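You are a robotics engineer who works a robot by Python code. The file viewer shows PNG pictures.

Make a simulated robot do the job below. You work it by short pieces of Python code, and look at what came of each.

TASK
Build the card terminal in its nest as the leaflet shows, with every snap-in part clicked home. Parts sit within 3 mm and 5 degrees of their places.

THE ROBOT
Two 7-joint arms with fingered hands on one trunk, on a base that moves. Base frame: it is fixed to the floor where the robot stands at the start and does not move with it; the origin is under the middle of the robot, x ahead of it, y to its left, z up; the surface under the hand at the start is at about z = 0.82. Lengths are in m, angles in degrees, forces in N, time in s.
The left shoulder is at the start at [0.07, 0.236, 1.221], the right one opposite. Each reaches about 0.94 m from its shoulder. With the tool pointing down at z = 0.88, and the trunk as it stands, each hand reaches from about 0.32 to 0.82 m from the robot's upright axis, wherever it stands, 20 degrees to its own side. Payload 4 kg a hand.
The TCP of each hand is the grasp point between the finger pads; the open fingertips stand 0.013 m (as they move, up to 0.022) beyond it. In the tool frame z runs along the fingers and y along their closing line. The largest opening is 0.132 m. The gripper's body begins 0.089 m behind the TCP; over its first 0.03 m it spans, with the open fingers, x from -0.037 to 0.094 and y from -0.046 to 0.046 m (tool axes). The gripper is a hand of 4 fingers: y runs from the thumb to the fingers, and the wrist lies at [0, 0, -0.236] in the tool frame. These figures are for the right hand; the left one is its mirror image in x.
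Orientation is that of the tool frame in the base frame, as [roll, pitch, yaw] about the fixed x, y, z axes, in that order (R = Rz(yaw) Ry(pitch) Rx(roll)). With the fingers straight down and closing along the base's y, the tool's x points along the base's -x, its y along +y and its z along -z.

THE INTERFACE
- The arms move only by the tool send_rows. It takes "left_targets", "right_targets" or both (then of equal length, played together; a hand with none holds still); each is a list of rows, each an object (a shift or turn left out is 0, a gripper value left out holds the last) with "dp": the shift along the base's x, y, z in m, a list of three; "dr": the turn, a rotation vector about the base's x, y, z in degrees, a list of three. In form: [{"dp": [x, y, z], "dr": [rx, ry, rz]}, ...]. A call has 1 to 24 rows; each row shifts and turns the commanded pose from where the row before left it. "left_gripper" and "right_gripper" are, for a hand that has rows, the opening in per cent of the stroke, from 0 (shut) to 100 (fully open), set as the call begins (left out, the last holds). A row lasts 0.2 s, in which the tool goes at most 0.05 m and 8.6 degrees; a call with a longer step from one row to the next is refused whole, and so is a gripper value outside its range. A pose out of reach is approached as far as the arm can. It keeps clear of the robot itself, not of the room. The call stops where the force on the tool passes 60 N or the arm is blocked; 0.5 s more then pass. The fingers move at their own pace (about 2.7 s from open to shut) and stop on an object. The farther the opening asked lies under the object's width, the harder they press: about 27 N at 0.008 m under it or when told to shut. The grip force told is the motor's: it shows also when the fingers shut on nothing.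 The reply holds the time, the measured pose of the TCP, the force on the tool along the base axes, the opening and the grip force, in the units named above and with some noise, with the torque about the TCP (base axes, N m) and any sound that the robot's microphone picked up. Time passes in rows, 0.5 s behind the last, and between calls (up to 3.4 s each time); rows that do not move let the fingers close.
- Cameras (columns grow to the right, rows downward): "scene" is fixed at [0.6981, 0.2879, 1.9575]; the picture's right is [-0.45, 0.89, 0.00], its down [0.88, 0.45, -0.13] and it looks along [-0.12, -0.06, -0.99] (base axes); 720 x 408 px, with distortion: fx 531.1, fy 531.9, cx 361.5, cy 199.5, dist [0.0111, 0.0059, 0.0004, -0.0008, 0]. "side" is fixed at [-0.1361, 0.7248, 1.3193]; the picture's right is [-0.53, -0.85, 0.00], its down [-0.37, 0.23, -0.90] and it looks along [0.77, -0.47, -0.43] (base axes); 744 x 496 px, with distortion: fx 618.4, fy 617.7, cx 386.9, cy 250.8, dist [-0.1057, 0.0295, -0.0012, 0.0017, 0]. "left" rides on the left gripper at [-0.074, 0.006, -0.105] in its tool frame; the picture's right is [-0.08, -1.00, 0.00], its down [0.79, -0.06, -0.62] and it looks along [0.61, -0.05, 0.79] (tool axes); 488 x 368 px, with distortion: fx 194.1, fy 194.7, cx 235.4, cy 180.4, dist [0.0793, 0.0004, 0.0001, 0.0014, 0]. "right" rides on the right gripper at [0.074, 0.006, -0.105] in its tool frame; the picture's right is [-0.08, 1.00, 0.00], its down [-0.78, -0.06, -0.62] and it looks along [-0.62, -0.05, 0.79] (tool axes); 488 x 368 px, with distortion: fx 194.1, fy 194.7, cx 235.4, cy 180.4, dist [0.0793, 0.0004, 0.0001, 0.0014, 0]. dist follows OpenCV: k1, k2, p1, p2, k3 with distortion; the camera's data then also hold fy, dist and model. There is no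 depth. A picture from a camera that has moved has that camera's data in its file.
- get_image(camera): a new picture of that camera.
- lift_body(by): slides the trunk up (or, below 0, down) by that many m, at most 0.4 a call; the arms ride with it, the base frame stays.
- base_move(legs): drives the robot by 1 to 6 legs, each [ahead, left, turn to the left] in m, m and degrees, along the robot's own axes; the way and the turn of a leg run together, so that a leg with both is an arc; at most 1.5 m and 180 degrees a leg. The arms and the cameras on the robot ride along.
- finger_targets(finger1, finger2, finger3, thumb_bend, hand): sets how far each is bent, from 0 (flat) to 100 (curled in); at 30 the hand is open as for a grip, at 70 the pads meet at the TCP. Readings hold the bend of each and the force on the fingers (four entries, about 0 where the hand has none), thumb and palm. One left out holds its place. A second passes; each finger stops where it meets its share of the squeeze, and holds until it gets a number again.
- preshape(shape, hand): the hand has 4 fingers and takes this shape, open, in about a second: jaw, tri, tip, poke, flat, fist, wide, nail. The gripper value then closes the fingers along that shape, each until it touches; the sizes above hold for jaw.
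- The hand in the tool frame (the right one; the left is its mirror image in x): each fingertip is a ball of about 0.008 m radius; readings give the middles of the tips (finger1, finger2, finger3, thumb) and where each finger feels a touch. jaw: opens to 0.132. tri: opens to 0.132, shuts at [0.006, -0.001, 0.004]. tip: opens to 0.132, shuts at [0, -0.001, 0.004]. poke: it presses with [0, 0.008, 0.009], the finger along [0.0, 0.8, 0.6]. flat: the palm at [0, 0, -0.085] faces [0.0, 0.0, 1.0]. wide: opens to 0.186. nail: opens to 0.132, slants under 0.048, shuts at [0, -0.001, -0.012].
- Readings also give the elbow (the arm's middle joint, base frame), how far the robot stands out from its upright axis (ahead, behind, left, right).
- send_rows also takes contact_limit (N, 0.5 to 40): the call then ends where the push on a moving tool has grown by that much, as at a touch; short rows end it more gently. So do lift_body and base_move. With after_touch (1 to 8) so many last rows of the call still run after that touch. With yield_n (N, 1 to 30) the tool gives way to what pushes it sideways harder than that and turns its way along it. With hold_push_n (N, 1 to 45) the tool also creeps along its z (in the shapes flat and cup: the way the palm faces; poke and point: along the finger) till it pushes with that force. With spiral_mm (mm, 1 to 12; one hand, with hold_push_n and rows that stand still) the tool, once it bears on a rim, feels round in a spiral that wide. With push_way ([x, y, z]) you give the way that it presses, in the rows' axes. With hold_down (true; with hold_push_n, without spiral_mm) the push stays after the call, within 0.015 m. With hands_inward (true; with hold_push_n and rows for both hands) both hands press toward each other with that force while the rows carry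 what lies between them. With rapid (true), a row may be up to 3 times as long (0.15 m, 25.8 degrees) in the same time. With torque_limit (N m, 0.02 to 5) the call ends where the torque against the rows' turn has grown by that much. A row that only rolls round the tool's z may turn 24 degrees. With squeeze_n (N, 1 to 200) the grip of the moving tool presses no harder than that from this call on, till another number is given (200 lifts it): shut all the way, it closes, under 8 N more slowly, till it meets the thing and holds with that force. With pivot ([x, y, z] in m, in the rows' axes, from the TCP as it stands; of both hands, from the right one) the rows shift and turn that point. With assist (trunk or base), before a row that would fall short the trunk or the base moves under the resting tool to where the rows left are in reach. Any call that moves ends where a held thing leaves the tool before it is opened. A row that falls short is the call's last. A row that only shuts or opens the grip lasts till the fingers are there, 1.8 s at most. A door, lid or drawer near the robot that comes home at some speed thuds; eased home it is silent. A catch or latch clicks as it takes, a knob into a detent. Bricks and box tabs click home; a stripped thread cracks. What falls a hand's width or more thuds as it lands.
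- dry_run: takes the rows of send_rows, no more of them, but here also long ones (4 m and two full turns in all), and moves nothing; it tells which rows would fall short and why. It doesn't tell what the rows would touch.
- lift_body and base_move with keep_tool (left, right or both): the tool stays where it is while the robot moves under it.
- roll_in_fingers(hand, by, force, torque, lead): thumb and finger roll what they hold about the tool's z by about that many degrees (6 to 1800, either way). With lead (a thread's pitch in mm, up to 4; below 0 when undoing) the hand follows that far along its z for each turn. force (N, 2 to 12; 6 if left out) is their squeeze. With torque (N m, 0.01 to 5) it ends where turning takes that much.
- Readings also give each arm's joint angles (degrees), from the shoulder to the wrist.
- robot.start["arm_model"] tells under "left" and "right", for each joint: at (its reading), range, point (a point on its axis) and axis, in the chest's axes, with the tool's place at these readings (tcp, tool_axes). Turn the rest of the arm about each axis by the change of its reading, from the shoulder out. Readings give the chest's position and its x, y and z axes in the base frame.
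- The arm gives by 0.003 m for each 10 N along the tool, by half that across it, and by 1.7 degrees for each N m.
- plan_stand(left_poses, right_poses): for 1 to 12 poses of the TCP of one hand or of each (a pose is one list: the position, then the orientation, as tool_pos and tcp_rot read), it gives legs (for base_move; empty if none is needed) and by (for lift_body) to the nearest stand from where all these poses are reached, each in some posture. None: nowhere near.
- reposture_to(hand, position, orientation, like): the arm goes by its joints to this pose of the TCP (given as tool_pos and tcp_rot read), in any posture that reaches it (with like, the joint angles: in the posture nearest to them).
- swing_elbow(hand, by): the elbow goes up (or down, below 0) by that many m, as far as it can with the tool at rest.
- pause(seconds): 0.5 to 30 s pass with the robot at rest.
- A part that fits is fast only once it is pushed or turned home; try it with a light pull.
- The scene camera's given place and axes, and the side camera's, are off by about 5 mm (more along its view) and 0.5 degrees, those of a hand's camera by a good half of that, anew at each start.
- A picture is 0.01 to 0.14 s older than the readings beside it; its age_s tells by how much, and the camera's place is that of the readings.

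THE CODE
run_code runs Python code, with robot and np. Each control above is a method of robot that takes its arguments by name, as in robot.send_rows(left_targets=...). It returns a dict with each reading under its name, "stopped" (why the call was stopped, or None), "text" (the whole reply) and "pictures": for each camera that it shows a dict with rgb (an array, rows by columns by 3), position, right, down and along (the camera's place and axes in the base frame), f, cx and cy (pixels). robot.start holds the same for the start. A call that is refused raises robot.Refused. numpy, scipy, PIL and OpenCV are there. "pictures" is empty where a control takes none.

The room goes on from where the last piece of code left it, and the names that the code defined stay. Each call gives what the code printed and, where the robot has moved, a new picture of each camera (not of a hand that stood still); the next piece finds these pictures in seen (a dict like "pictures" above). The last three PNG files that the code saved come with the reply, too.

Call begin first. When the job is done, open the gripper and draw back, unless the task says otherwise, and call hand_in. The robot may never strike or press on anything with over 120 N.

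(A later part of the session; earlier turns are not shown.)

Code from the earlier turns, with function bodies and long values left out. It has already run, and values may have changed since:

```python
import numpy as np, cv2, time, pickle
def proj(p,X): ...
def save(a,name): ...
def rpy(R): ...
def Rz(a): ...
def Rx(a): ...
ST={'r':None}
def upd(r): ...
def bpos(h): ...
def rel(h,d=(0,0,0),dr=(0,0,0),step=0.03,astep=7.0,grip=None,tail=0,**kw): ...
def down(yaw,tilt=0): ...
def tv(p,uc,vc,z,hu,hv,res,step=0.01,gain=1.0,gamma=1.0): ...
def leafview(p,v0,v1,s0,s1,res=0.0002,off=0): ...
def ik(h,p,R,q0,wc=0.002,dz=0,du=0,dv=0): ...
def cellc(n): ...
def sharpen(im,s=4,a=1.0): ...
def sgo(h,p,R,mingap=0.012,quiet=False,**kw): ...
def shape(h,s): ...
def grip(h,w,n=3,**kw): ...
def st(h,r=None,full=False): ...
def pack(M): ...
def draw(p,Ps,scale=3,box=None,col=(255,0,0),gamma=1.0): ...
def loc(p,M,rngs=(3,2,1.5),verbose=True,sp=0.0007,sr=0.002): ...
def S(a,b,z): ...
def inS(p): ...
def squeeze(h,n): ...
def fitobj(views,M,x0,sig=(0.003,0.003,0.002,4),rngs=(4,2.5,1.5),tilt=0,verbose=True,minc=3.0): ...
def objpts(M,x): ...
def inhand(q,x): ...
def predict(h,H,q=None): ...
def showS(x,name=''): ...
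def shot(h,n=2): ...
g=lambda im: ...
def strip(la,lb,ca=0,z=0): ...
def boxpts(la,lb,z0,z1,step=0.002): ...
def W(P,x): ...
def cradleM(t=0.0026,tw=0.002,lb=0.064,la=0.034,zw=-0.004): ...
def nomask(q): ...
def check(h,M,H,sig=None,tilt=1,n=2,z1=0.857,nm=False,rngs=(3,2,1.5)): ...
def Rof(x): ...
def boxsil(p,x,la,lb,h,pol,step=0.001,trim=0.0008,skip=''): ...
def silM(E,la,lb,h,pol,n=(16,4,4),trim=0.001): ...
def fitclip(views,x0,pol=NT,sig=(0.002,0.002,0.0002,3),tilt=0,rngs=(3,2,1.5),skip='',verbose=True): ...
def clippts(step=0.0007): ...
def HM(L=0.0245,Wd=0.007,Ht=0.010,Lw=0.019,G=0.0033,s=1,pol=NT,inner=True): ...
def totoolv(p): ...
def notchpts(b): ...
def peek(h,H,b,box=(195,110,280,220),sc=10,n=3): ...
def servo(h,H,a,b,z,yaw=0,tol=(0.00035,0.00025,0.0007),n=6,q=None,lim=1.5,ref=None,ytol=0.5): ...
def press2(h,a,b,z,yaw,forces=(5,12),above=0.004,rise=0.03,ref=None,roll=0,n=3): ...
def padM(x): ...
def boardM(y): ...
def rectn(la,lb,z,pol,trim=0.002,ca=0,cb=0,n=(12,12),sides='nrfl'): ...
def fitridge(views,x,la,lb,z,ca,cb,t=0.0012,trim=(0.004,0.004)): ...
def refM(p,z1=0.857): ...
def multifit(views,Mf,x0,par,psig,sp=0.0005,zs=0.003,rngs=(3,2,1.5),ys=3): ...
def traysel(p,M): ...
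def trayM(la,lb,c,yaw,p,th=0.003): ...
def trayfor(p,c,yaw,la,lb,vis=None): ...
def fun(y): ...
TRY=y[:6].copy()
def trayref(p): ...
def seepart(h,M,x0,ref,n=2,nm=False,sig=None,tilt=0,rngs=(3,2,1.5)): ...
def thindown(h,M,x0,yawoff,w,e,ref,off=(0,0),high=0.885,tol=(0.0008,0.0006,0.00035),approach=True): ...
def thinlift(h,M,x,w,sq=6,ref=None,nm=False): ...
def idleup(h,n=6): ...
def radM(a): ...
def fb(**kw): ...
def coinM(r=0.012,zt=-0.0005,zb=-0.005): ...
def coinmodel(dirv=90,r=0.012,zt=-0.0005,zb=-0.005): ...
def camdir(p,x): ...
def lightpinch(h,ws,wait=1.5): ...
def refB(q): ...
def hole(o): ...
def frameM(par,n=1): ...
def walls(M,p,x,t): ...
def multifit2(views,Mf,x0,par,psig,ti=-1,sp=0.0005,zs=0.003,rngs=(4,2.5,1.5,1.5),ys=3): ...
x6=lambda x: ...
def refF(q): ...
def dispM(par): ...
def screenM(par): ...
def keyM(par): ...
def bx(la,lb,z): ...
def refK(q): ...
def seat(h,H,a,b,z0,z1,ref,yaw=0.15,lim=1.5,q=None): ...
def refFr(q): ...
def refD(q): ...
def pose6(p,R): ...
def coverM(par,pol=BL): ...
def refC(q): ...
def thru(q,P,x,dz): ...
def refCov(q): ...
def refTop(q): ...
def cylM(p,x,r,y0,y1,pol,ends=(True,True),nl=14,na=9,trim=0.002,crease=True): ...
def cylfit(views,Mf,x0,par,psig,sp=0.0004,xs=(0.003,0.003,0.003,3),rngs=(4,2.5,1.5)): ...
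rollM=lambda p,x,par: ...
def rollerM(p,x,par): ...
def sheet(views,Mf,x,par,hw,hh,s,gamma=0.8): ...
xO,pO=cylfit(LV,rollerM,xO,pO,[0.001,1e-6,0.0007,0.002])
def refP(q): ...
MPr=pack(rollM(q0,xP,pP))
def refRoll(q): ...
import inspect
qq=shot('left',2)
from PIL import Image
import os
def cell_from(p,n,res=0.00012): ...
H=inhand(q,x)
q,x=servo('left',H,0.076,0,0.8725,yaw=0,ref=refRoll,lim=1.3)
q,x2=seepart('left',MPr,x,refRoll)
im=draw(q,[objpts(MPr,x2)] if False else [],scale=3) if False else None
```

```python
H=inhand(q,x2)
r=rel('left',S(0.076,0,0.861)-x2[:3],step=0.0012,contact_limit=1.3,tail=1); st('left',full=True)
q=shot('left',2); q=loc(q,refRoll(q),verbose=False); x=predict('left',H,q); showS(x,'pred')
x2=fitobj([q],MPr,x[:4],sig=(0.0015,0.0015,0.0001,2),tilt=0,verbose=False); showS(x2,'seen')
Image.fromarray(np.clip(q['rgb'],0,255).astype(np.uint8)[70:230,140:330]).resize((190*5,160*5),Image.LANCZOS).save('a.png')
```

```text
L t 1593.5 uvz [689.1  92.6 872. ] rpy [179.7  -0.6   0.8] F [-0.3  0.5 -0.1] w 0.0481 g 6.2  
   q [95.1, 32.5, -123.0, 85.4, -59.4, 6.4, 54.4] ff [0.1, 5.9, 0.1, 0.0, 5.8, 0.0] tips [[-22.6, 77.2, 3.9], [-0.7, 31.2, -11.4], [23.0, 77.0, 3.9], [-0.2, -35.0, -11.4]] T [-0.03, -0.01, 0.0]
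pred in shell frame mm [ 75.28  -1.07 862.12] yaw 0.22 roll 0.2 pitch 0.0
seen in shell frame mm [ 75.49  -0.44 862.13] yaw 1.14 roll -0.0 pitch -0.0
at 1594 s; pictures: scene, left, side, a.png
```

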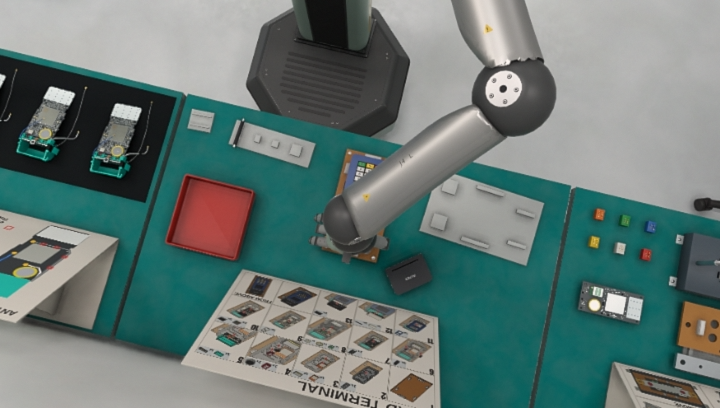

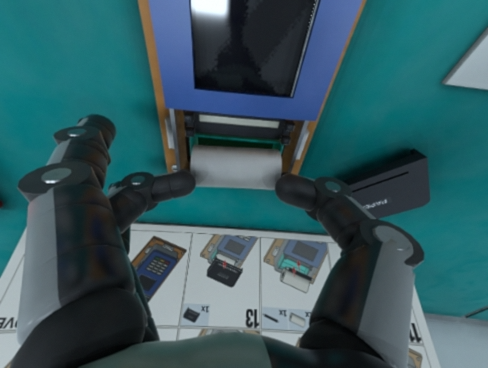

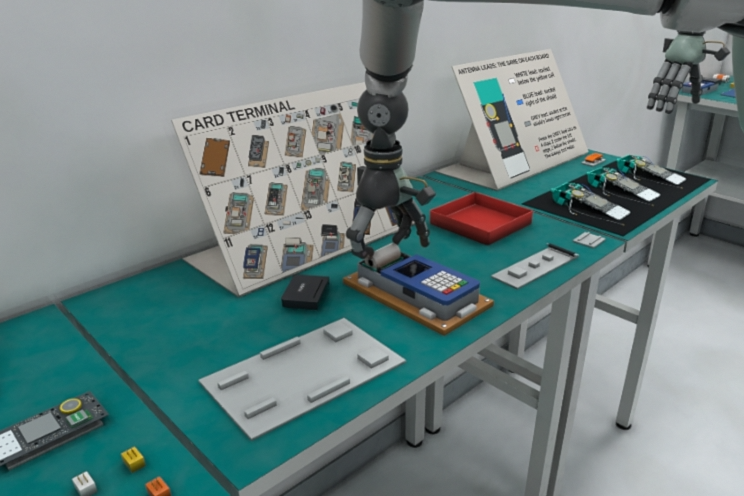

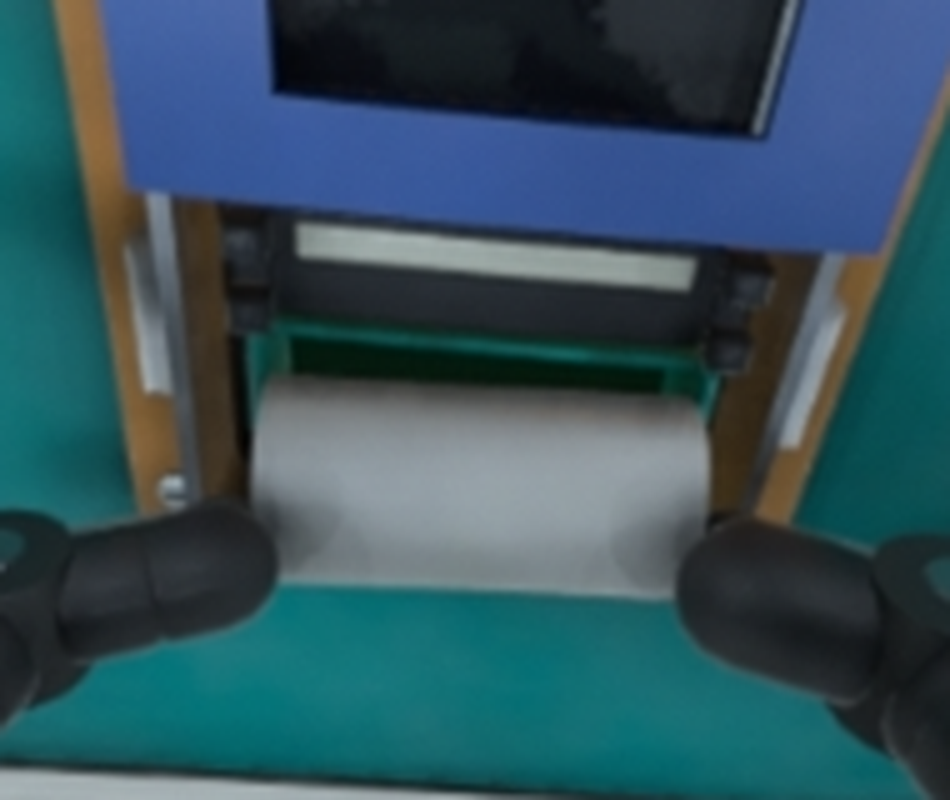

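```python
H=inhand(q,x2); print((H[0]*1000).round(2))
r=rel('left',S(0.076,0,0.8485)-x2[:3],step=0.0012,contact_limit=1.5,tail=1); st('left',full=True); print(r.get('left_touch'))
q=shot('left',2); q=loc(q,refRoll(q),verbose=False); x=predict('left',H,q); showS(x,'pred')
x2=fitobj([q],MPr,x[:4],sig=(0.0015,0.0015,0.001,2),tilt=0,verbose=False); showS(x2,'seen')
Image.fromarray(np.clip(q['rgb'],0,255).astype(np.uint8)[70:230,140:330]).resize((190*5,160*5),Image.LANCZOS).save('a.png')
```

```text
[ 0.91 -1.18  9.7 ]
L t 1596.6 uvz [689.1  92.7 860.4] rpy [179.7  -0.5   0.8] F [-0.6 -0.7 -0.1] w 0.0496 g 6.0 STOP: stopped in row 13 (left hand): the force on the tool changed by as much as was asked; the comma 
   q [93.6, 32.0, -123.1, 84.1, -58.5, 5.9, 53.9] ff [0.1, 4.5, 0.0, 0.0, 4.7, 0.0] tips [[-22.6, 77.2, 3.9], [0.1, 32.0, -9.7], [23.0, 77.0, 3.9], [-0.6, -34.4, -10.8]] T [-0.02, 0.0, 0.01]
[None, [-0.0005, 0.028, -0.0015], None, [0.0001, -0.029, -0.0019]]
pred in shell frame mm [ 75.93  -0.61 850.25] yaw 1.06 roll -0.0 pitch 0.1
seen in shell frame mm [ 76.1   -1.12 850.35] yaw 1.14 roll -0.0 pitch -0.0
at 1597 s; pictures: scene, left, side, a.png
```

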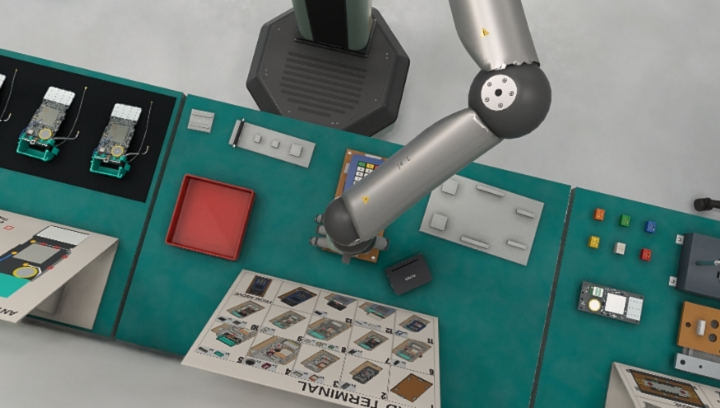

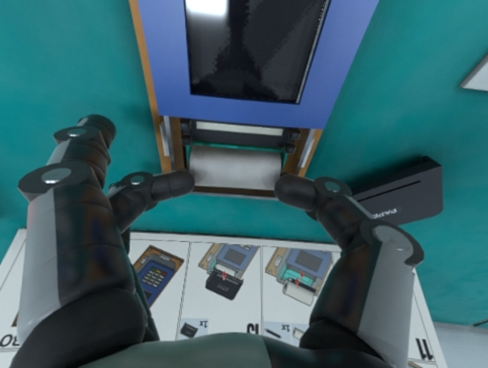

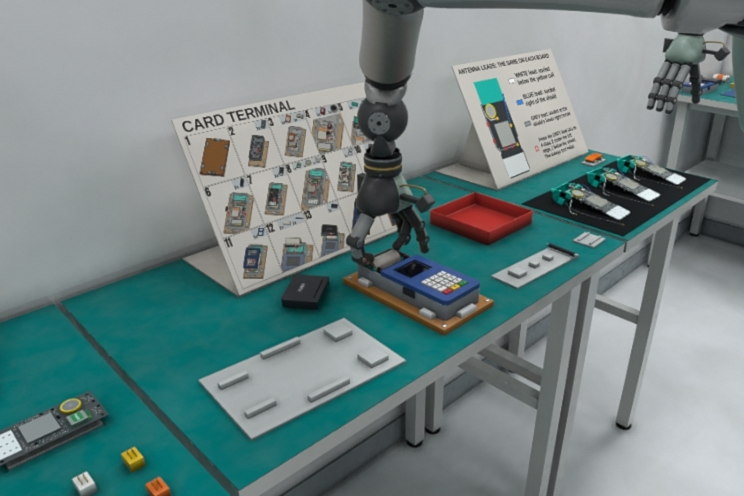

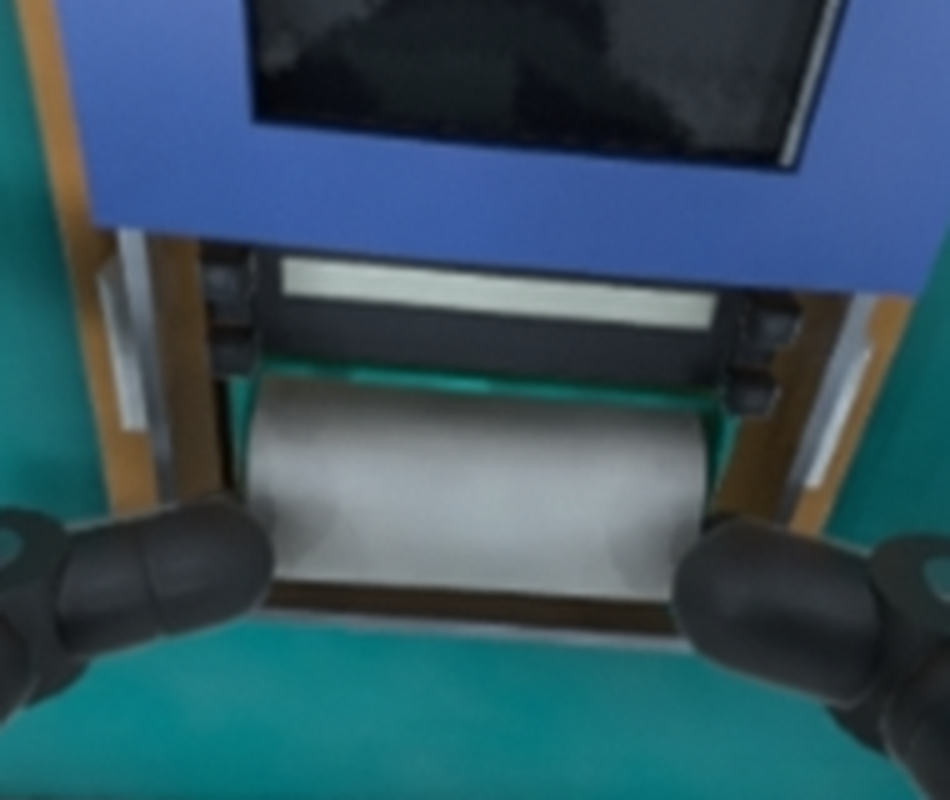

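```python
grip('left',0.056,n=4); st('left',full=True)
r=rel('left',[0,0,0.012],step=0.002,tail=1); st('left',full=True)
squeeze('left',200)
r=rel('left',[-0.004,0,0.018],step=0.008,tail=1); st('left')
q=shot('left',2); q=loc(q,refRoll(q),verbose=False)
x2=fitobj([q],MPr,x2[:4],sig=(0.0015,0.0015,0.001,2),tilt=0,verbose=False); showS(x2,'seen')
Image.fromarray(np.clip(q['rgb'],0,255).astype(np.uint8)[70:230,140:330]).resize((190*5,160*5),Image.LANCZOS).save('a.png')
```

```text
L t 1598.4 uvz [689.1  92.8 860.5] rpy [179.7  -0.6   0.8] F [-0.1  0.6 -0.7] w 0.0552 g 0.0  
   q [93.6, 32.0, -123.1, 84.1, -58.5, 5.9, 53.9] ff [0.1, 0.2, 0.0, 0.0, 0.0, 0.1] tips [[-23.7, 79.6, 2.7], [-0.8, 36.1, -4.7], [22.9, 80.2, 2.6], [0.0, -38.6, -6.8]] T [0.0, 0.0, 0.0]
L t 1599.9 uvz [689.2  92.  871.6] rpy [179.7  -0.6   0.8] F [-0.4 -0.9 -1. ] w 0.0561 g 0.0  
   q [94.8, 32.5, -122.5, 85.2, -59.7, 6.2, 54.2] ff [0.0, 0.1, 0.0, 0.0, 0.0, 0.0] tips [[-23.0, 101.8, -12.2], [-0.8, 36.1, -4.7], [23.0, 102.3, -11.6], [0.0, -38.6, -6.8]] T [0.03, 0.01, 0.0]
L t 1601.2 uvz [686.8  92.6 889.6] rpy [179.7  -0.6   0.8] F [-0.6  0.6  0. ] w 0.0561 g 0.2  
seen in shell frame mm [ 76.82  -0.37 850.01] yaw 1.03 roll -0.0 pitch -0.0
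at 1601 s; pictures: scene, left, side, a.png
```

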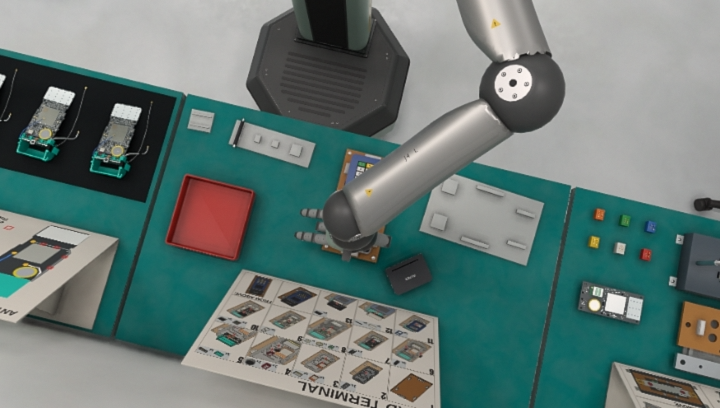

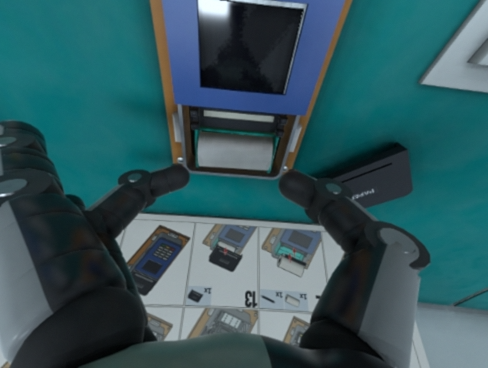

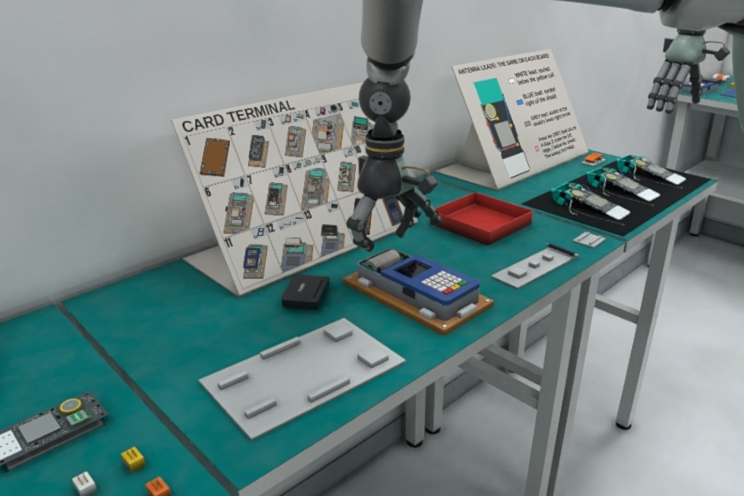

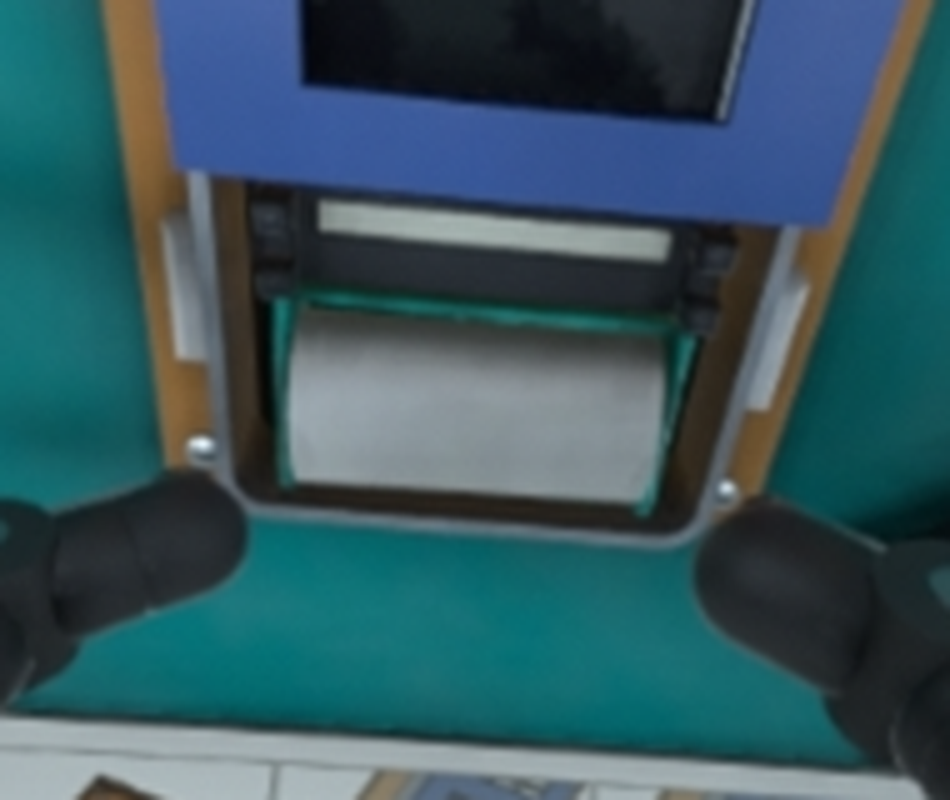

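```python
rel('left',[0,0,0.02],step=0.01)
shape('left','poke'); upd(robot.pause(seconds=1.5)); st('left',full=True)
hd=press2('left',0.0765,0,0.8635,0,forces=(4,9),ref=refRoll)
print(hd)
```

```text
L t 1605.1 uvz [685.1  93.7 908.4] rpy [179.7  -0.6   0.8] F [-0.6  0.1 -1. ] w 0.0 g 0.1  
   q [98.6, 34.5, -120.8, 89.0, -63.4, 7.2, 55.4] ff [0.0, 0.0, 0.0, 0.1, 0.0, 0.1] tips [[-23.3, 11.3, -32.9], [0.1, 11.8, -33.2], [23.4, 10.7, -33.3], [0.0, -0.3, 2.9]] T [0.02, -0.03, 0.0]
  over, err [-0.1  0.2 -0.6]
L t 1608.5 uvz [690.2  93.  877.7] rpy [179.7   0.2   0. ] F [ 0.  -0.4  2.9] w 0.0 g 0.1 STOP: stopped in row 10 (left hand): the force on the tool changed by as much as was asked; the comma 
L t 1610.3 uvz [690.6  92.9 877.3] rpy [179.6   0.2   0. ] F [-0.2 -0.3  5. ] w 0.0 g 0.1 STOP: stopped in row 6 (left hand): the force on the tool changed by as much as was asked; the comman 
   thumb low point (seen) [ 77.2  -0.5 862.8] touch [None, None, None, [0.0002, 0.003, 0.0155]] heard []
[]
at 1611 s; pictures: scene, left, side
```

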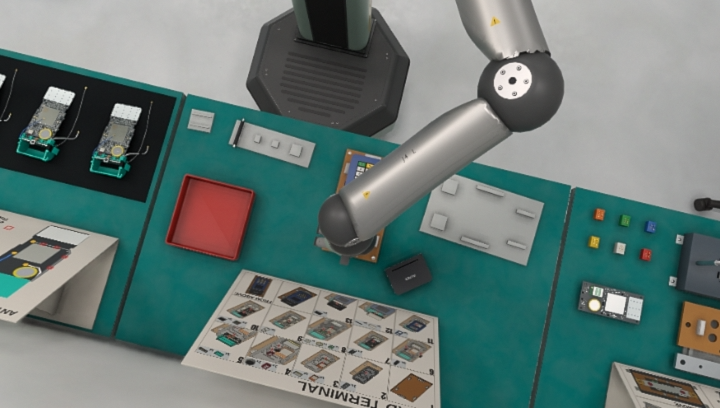

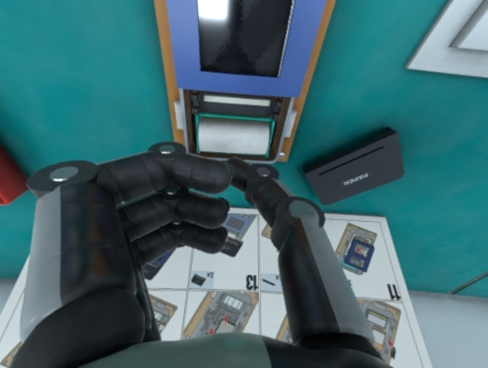

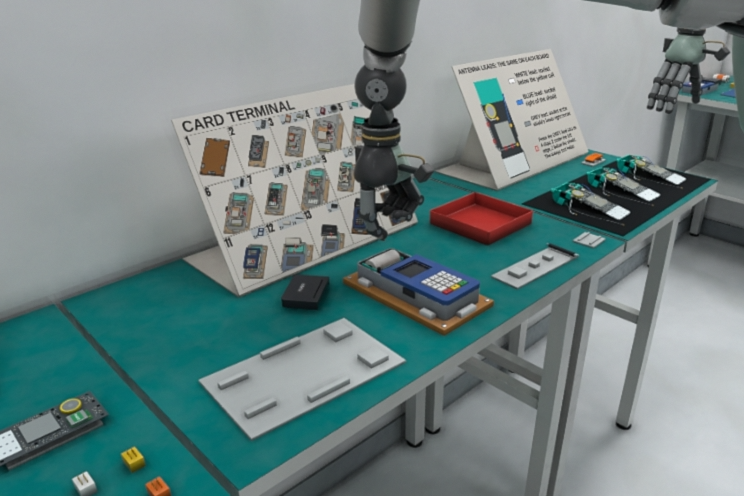

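```python
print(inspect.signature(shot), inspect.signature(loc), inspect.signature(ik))
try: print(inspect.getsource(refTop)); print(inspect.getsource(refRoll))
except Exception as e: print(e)
GK=[]
for p,yw in [((0.715,0.093,0.888),0),((0.735,0.093,0.888),0)]:
    sgo('left',p,down(yw),step=0.012,quiet=True)
    q=shot('left',4); q=loc(q,refTop(q),verbose=True); GK.append(q)
ims=[tv(q,*S(0.052,0,0.86)[:2],0.861,0.022,0.046,0.00008,step=0.005,gain=1.0,gamma=0.55) for q in GK]
print([np.array(i).shape for i in ims])
Image.fromarray(np.vstack([np.array(i) for i in ims])).save('a.png')
```

```text
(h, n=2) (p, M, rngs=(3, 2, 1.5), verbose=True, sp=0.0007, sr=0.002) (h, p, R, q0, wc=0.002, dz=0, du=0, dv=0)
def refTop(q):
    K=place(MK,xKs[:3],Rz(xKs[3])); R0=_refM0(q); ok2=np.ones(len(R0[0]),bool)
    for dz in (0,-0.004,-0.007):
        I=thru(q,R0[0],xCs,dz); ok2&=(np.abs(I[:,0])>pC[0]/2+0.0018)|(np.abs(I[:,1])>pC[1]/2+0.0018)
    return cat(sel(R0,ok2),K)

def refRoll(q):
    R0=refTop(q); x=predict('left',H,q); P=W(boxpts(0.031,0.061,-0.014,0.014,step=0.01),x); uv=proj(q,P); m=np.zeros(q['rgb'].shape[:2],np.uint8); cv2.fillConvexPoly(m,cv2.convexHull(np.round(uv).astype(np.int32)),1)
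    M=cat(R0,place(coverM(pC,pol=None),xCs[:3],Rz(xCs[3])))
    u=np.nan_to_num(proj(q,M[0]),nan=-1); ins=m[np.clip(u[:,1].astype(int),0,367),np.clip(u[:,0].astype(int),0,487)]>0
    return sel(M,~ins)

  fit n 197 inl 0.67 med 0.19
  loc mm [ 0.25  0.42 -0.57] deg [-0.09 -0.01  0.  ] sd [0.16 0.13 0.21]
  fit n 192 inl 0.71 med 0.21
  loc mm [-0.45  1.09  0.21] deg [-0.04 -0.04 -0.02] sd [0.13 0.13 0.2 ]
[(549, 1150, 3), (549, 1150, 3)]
at 1614 s; pictures: scene, left, side, a.png
```

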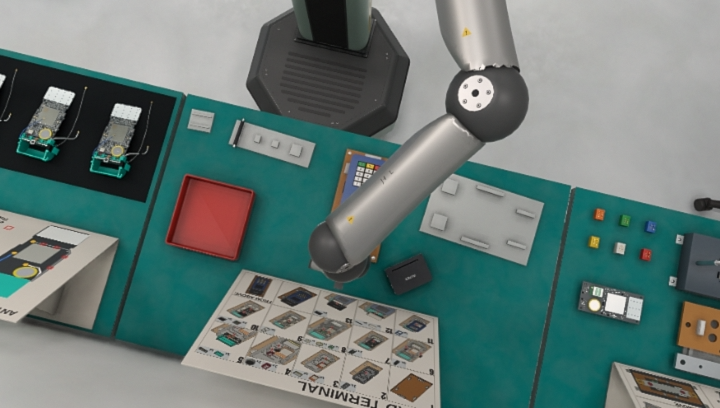

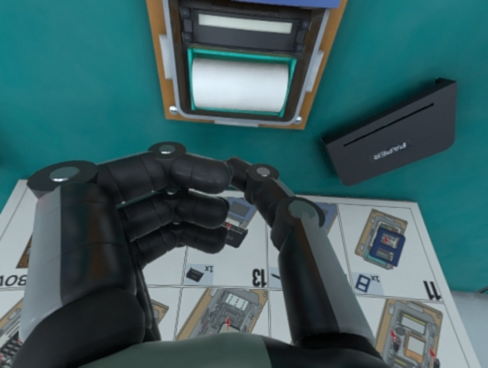

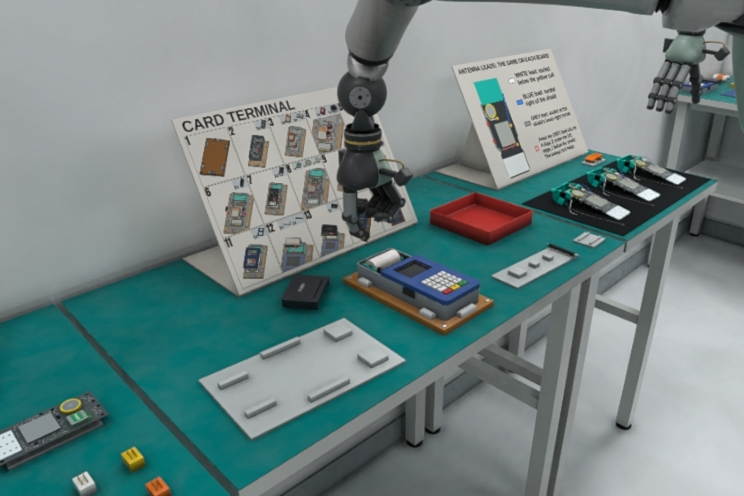

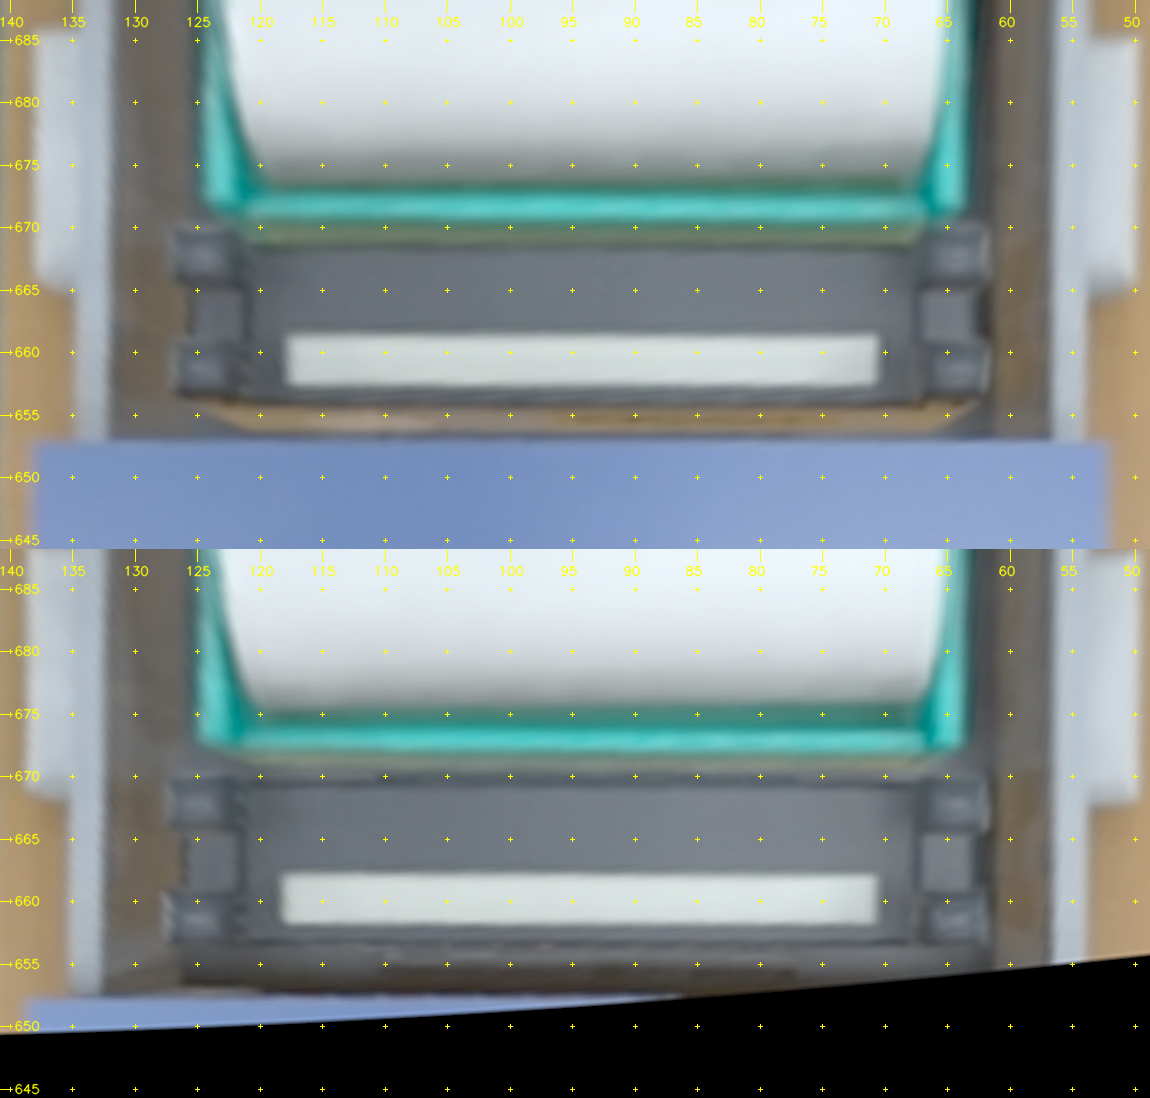

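```python
sgo('left',(0.70,0.093,0.93),down(0),step=0.02,quiet=True)
shape('left','nail'); grip('left',0.02,n=3)
print(xO,pO)
print(ik('left',np.array([0.523,-0.2,0.83]),down(-4),np.array(ST['r']['left_joints']) if 'left_joints' in ST['r'] else None) if False else [k for k in ST['r'].keys() if k.startswith('left')])
sgo('left',(0.523,-0.200,0.93),down(-4),step=0.03,quiet=False)
st('left',full=True)
```

```text
[ 0.5229 -0.1999  0.8299 86.1366] [0.0039 0.052  0.0018 0.0652]
['left_tool_pos', 'left_tcp_rot', 'left_wrist_force', 'left_mean force', 'left_wrist_torque', 'left_grip_width', 'left_gripper_force', 'left_shape', 'left_bend', 'left_finger forces', 'left_fingertips', 'left_joint angles', 'left_elbow', "left joints allow a turn about the tool's z of"]
L t 1622.0 uvz [ 523.2 -201.   929.2] rpy [179.9  -0.1  -4. ] F [-0.1  0.5  0.3] w 0.0195 g 0.0  
L t 1622.0 uvz [ 523.2 -201.   929.2] rpy [179.9  -0.1  -4. ] F [-0.1  0.5  0.3] w 0.0195 g 0.0  
   q [96.3, 0.3, -109.6, 101.8, -69.5, 2.1, 96.9] ff [0.0, 0.0, 0.1, 0.1, 0.0, 0.0] tips [[-22.7, 103.0, -11.7], [-0.2, 17.6, -10.3], [22.9, 103.6, -13.6], [-0.1, -20.0, -12.1]] T [0.0, -0.02, -0.01]
at 1622 s; pictures: scene, left, side
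```

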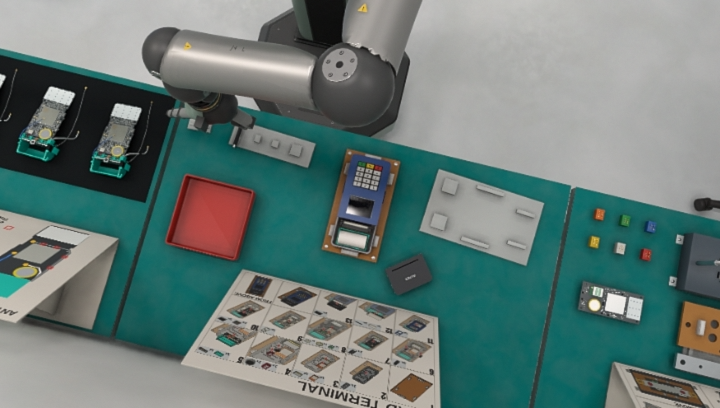

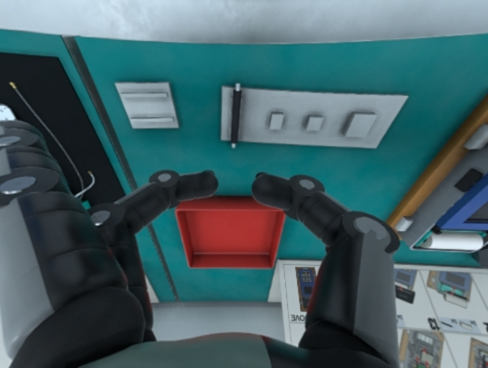

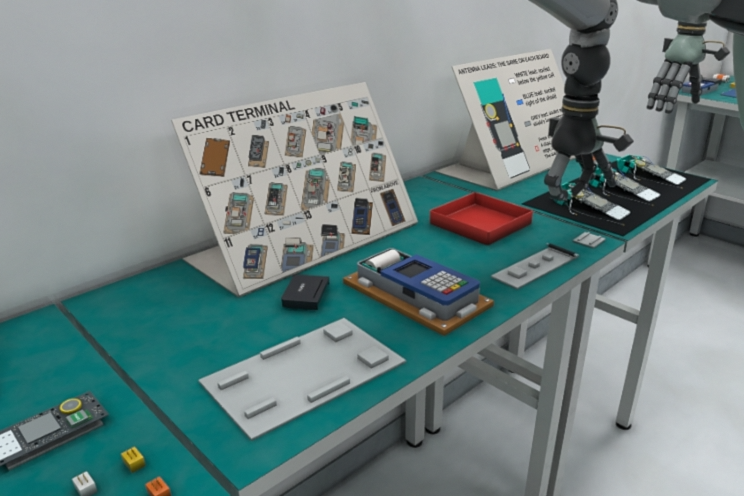

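```python
OV=[]
for p in [(0.560,-0.2,0.858),(0.523,-0.2,0.85)]:
    sgo('left',p,down(-4),step=0.015,quiet=True)
    q=shot('left',3); q=loc(q,trayref(q),verbose=True); OV.append(q)
ims=[tv(q,0.523,-0.2,0.8299,0.042,0.025,0.0001,step=0.005,gamma=0.7) for q in OV]
Image.fromarray(np.hstack([np.array(i) for i in ims])).save('a.png')
```

```text
fit n 75 inl 1.00 med 0.06
  loc mm [ 0.04 -0.   -0.12] deg [-0.01 -0.   -0.01] sd [0.13 0.7  0.28]
  fit n 75 inl 1.00 med 0.10
  loc mm [ 0.59 -0.74  0.36] deg [-0.01 -0.04 -0.02] sd [0.2  0.44 0.38]
at 1625 s; pictures: scene, left, side, a.png
```

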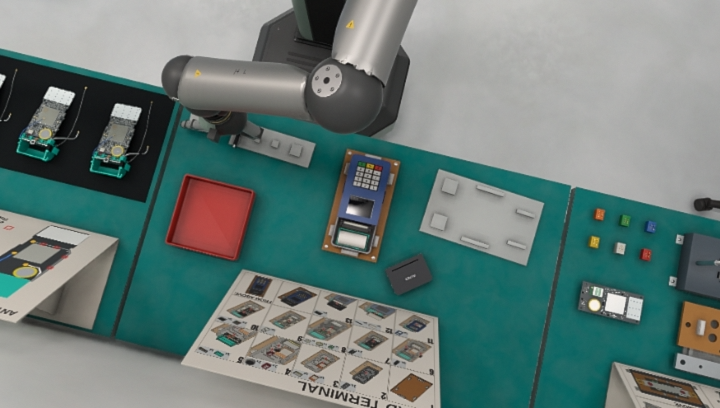

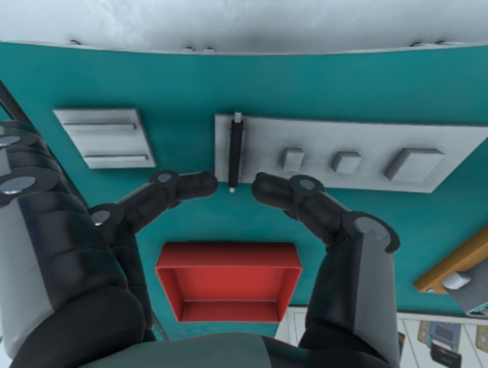

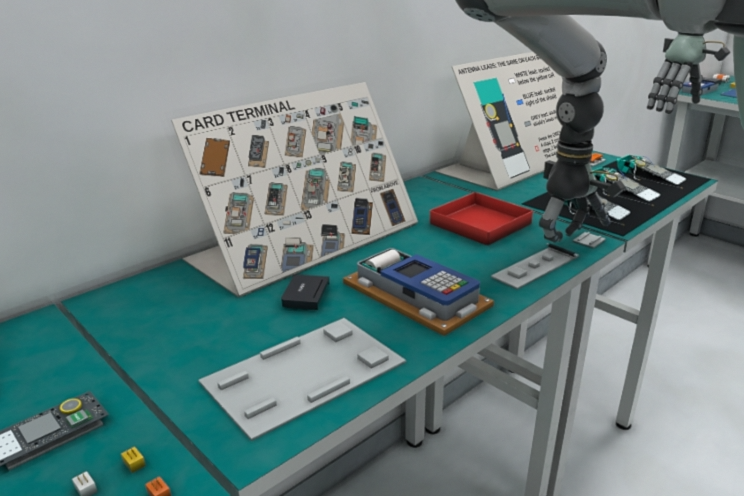

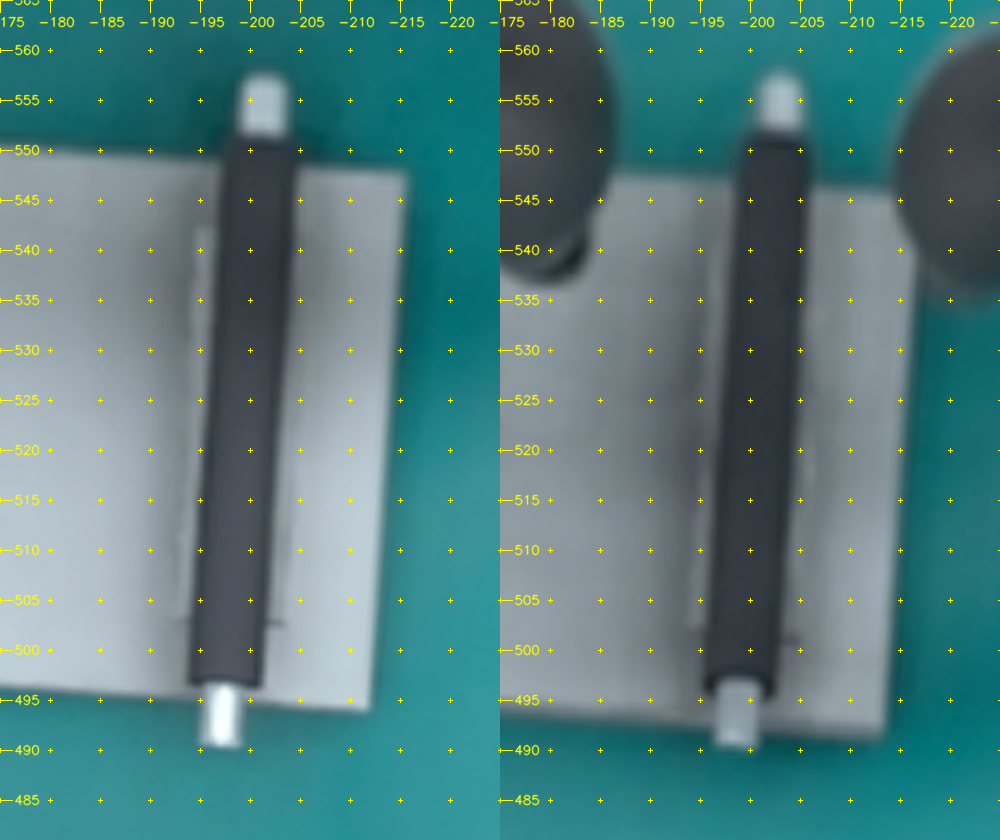

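```python
sgo('left',(0.523,-0.2,0.87),down(-4),step=0.015,quiet=True)
for p,yw in [((0.523,-0.205,0.852),-94),((0.523,-0.160,0.852),-94),((0.523,-0.24,0.856),-94)]:
    if yw!=-4 and len(OV)==2: sgo('left',(0.523,-0.2,0.87),down(yw),step=0.015,quiet=True,astep=8)
    sgo('left',p,down(yw),step=0.015,quiet=True)
    q=shot('left',3); q=loc(q,trayfor(q,TRY[:3],TRY[3],TRY[4],TRY[5])[0],verbose=True); OV.append(q)
sgo('left',(0.523,-0.2,0.87),down(-94),step=0.015,quiet=True)
def crop(q,P,hw,hh,s,g=0.7):
    c=proj(q,np.array([P]))[0]; M=np.array([[s,0,-(c[0]-hw)*s],[0,s,-(c[1]-hh)*s]],float)
    im=cv2.warpAffine(np.clip(q['rgb'],0,255).astype(np.float32),M,(int(2*hw*s),int(2*hh*s)),flags=cv2.INTER_LANCZOS4)
    return (255*np.clip(im/255,0,1)**g).astype(np.uint8)
Image.fromarray(np.vstack([crop(q,xO[:3],65,22,9) for q in OV[2:]])).save('a.png')
```

```text
fit n 41 inl 1.00 med 0.07
  loc mm [-0.19  0.01 -0.11] deg [ 0.01  0.   -0.  ] sd [0.14 0.7  0.3 ]
  fit n 56 inl 0.91 med 0.07
  loc mm [ 0.36 -0.09  0.21] deg [ 0.01 -0.01  0.01] sd [0.12 0.67 0.28]
  fit n 21 inl 1.00 med 0.08
  loc mm [ 0.49 -0.03 -0.53] deg [-0.01 -0.01 -0.02] sd [0.17 0.7  0.39]
at 1633 s; pictures: scene, left, side, a.png
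```

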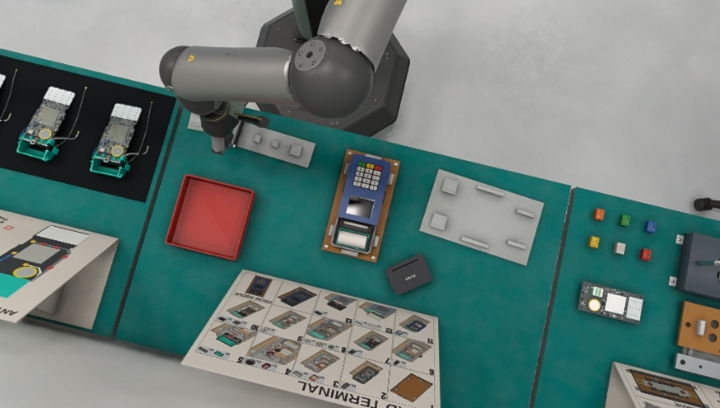

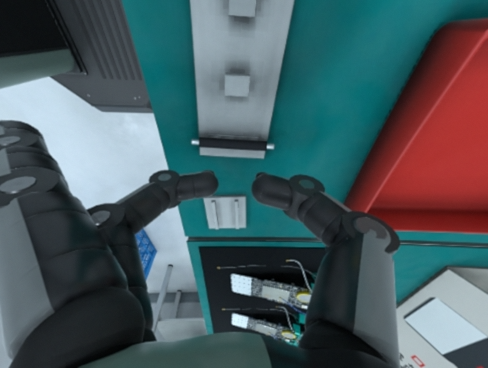

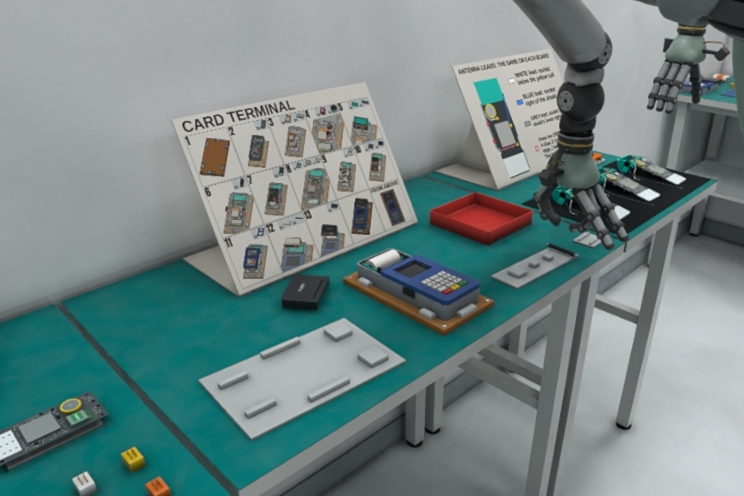

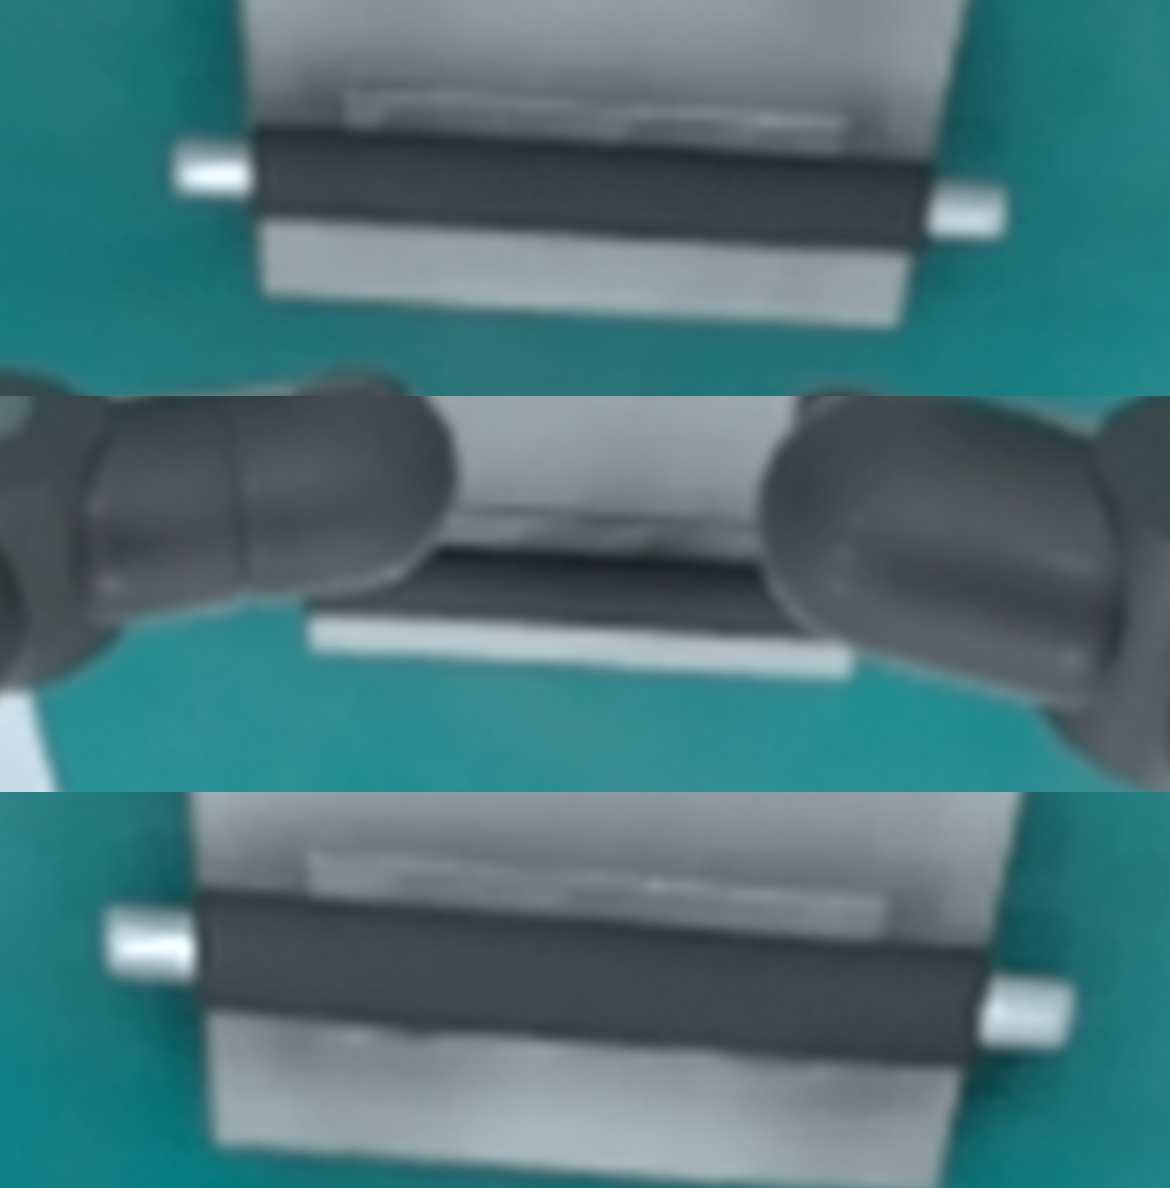

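```python
xO2,pO2=cylfit([nomask(q) if i!=3 else q for i,q in enumerate(OV)],rollerM,xO,pO,[0.0002,0.0005,0.0002,0.0005],sp=0.0005)
print(TRY)
# height relative to the tray's end edge, from the three cross views
def edge_v(q,z,v0,du=np.linspace(-0.012,0.012,9),rng=0.004):
    Rr=Rz(xO2[3]-90); vs=np.arange(-rng,rng,0.00005)
    pr=[]
    for d in du:
        P=xO2[:3]*[1,1,0]+np.array([[d,v0+v,z] for v in vs])@Rr.T
        uv=proj(q,P).astype(np.float32); im=q['rgb'].astype(np.float32)[...,0]
        pr.append(cv2.remap(im,uv[None,:,0],uv[None,:,1],cv2.INTER_CUBIC)[0])
    g=np.abs(np.gradient(np.mean(pr,0))); g=np.convolve(g,np.ones(9)/9,'same'); k=np.argmax(g); w=np.where(np.abs(np.arange(len(g))-k)<25,g,0)**2
    return v0+(vs*w).sum()/w.sum()
for z in (0.8282,0.829,0.8298):
    out=[]
    for q in OV[2:]:
        e=edge_v(q,0.8242,-0.0145,du=np.linspace(-0.008,0.008,9))
        a=edge_v(q,z,0.0045,du=np.linspace(-0.008,0.008,9),rng=0.0025); b=edge_v(q,z,-0.0045,du=np.linspace(-0.008,0.008,9),rng=0.0025)
        out.append(((a+b)/2-e)*1000)
    print(z,np.round(out,2))
```

```text
fit n 179 inl 0.97 med 0.10
  pose [ 523.31 -199.81  829.26] 86.07 par [ 3.91 52.    1.92 65.7 ] sd [0.3  0.29 0.57] [0.05 0.5  0.09 0.32]
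[ 0.529  -0.1184  0.8242 -3.8852  0.0561  0.1643]
0.8282 [14.45 13.97 14.71]
0.829 [14.91 14.6  14.93]
0.8298 [15.36 15.34 15.15]
at 1633 s; pictures: none, as the robot has not moved
```

```python
xO=np.r_[xO2[:2],0.8294,xO2[3]]; pO=np.array([0.0039,0.052,0.0019,0.0656])
RO=down(xO[3]-90)@Rx(-3); want=np.array([0,-0.0005,-0.0039])
sgo('left',(0.523,-0.2,0.87),RO,step=0.015,quiet=True,astep=8)
grip('left',0.012,n=3)
pT=xO[:3]-RO@want
sgo('left',pT+[0,0,0.012],RO,step=0.008,quiet=True)
def seeroller(x0,ref=None,n=2,sig=(0.0015,0.0015,0.0001,2),nm=False):
    q=shot('left',n)
    if ref is not None: q=loc(q,ref(q),verbose=False)
    M=pack(rollerM(q,x0,pO))
    x=fitobj([nomask(q) if nm else q],M,x0[:4],sig=sig,tilt=0,verbose=True,rngs=(3,2,1.5))
    print('   roller',(x[:3]*1000).round(2),'yaw %.2f'%x[3],'in tool',(inhand(q,x)[0]*1000).round(2),'read-seen',((bpos('left')-q['tcp'])*1000).round(1))
    return q,x
trf=lambda q: trayfor(q,TRY[:3],TRY[3],TRY[4],TRY[5])[0]
q,x=seeroller(xO,trf); st('left',full=True)
Image.fromarray(crop(q,xO[:3],60,55,8)).save('a.png')
```

```text
fit n 38 inl 0.92 med 0.11
  obj mm [ 522.99 -200.91  829.4 ] yaw,roll,pitch [85.98 -0.    0.  ] sd [0.34 0.1  0.1 ] [0.27 0.   0.  ]
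   roller [ 522.99 -200.91  829.4 ] yaw 85.98 in tool [-0.95 -1.3   8.39] read-seen [-0.8  0.  -0.1]
L t 1638.8 uvz [ 523.1 -201.9  837.8] rpy [177.2   0.   -4.3] F [0.5 1.  0.4] w 0.0121 g 0.0  
   q [83.2, 2.2, -111.6, 95.2, -65.8, -8.8, 88.0] ff [0.1, 0.0, 0.0, 0.0, 0.0, 0.0] tips [[-23.5, 102.2, -12.2], [-0.5, 12.9, -11.2], [22.9, 103.3, -12.5], [0.1, -16.3, -12.5]] T [0.04, 0.03, -0.03]
at 1639 s; pictures: scene, left, side, a.png
```

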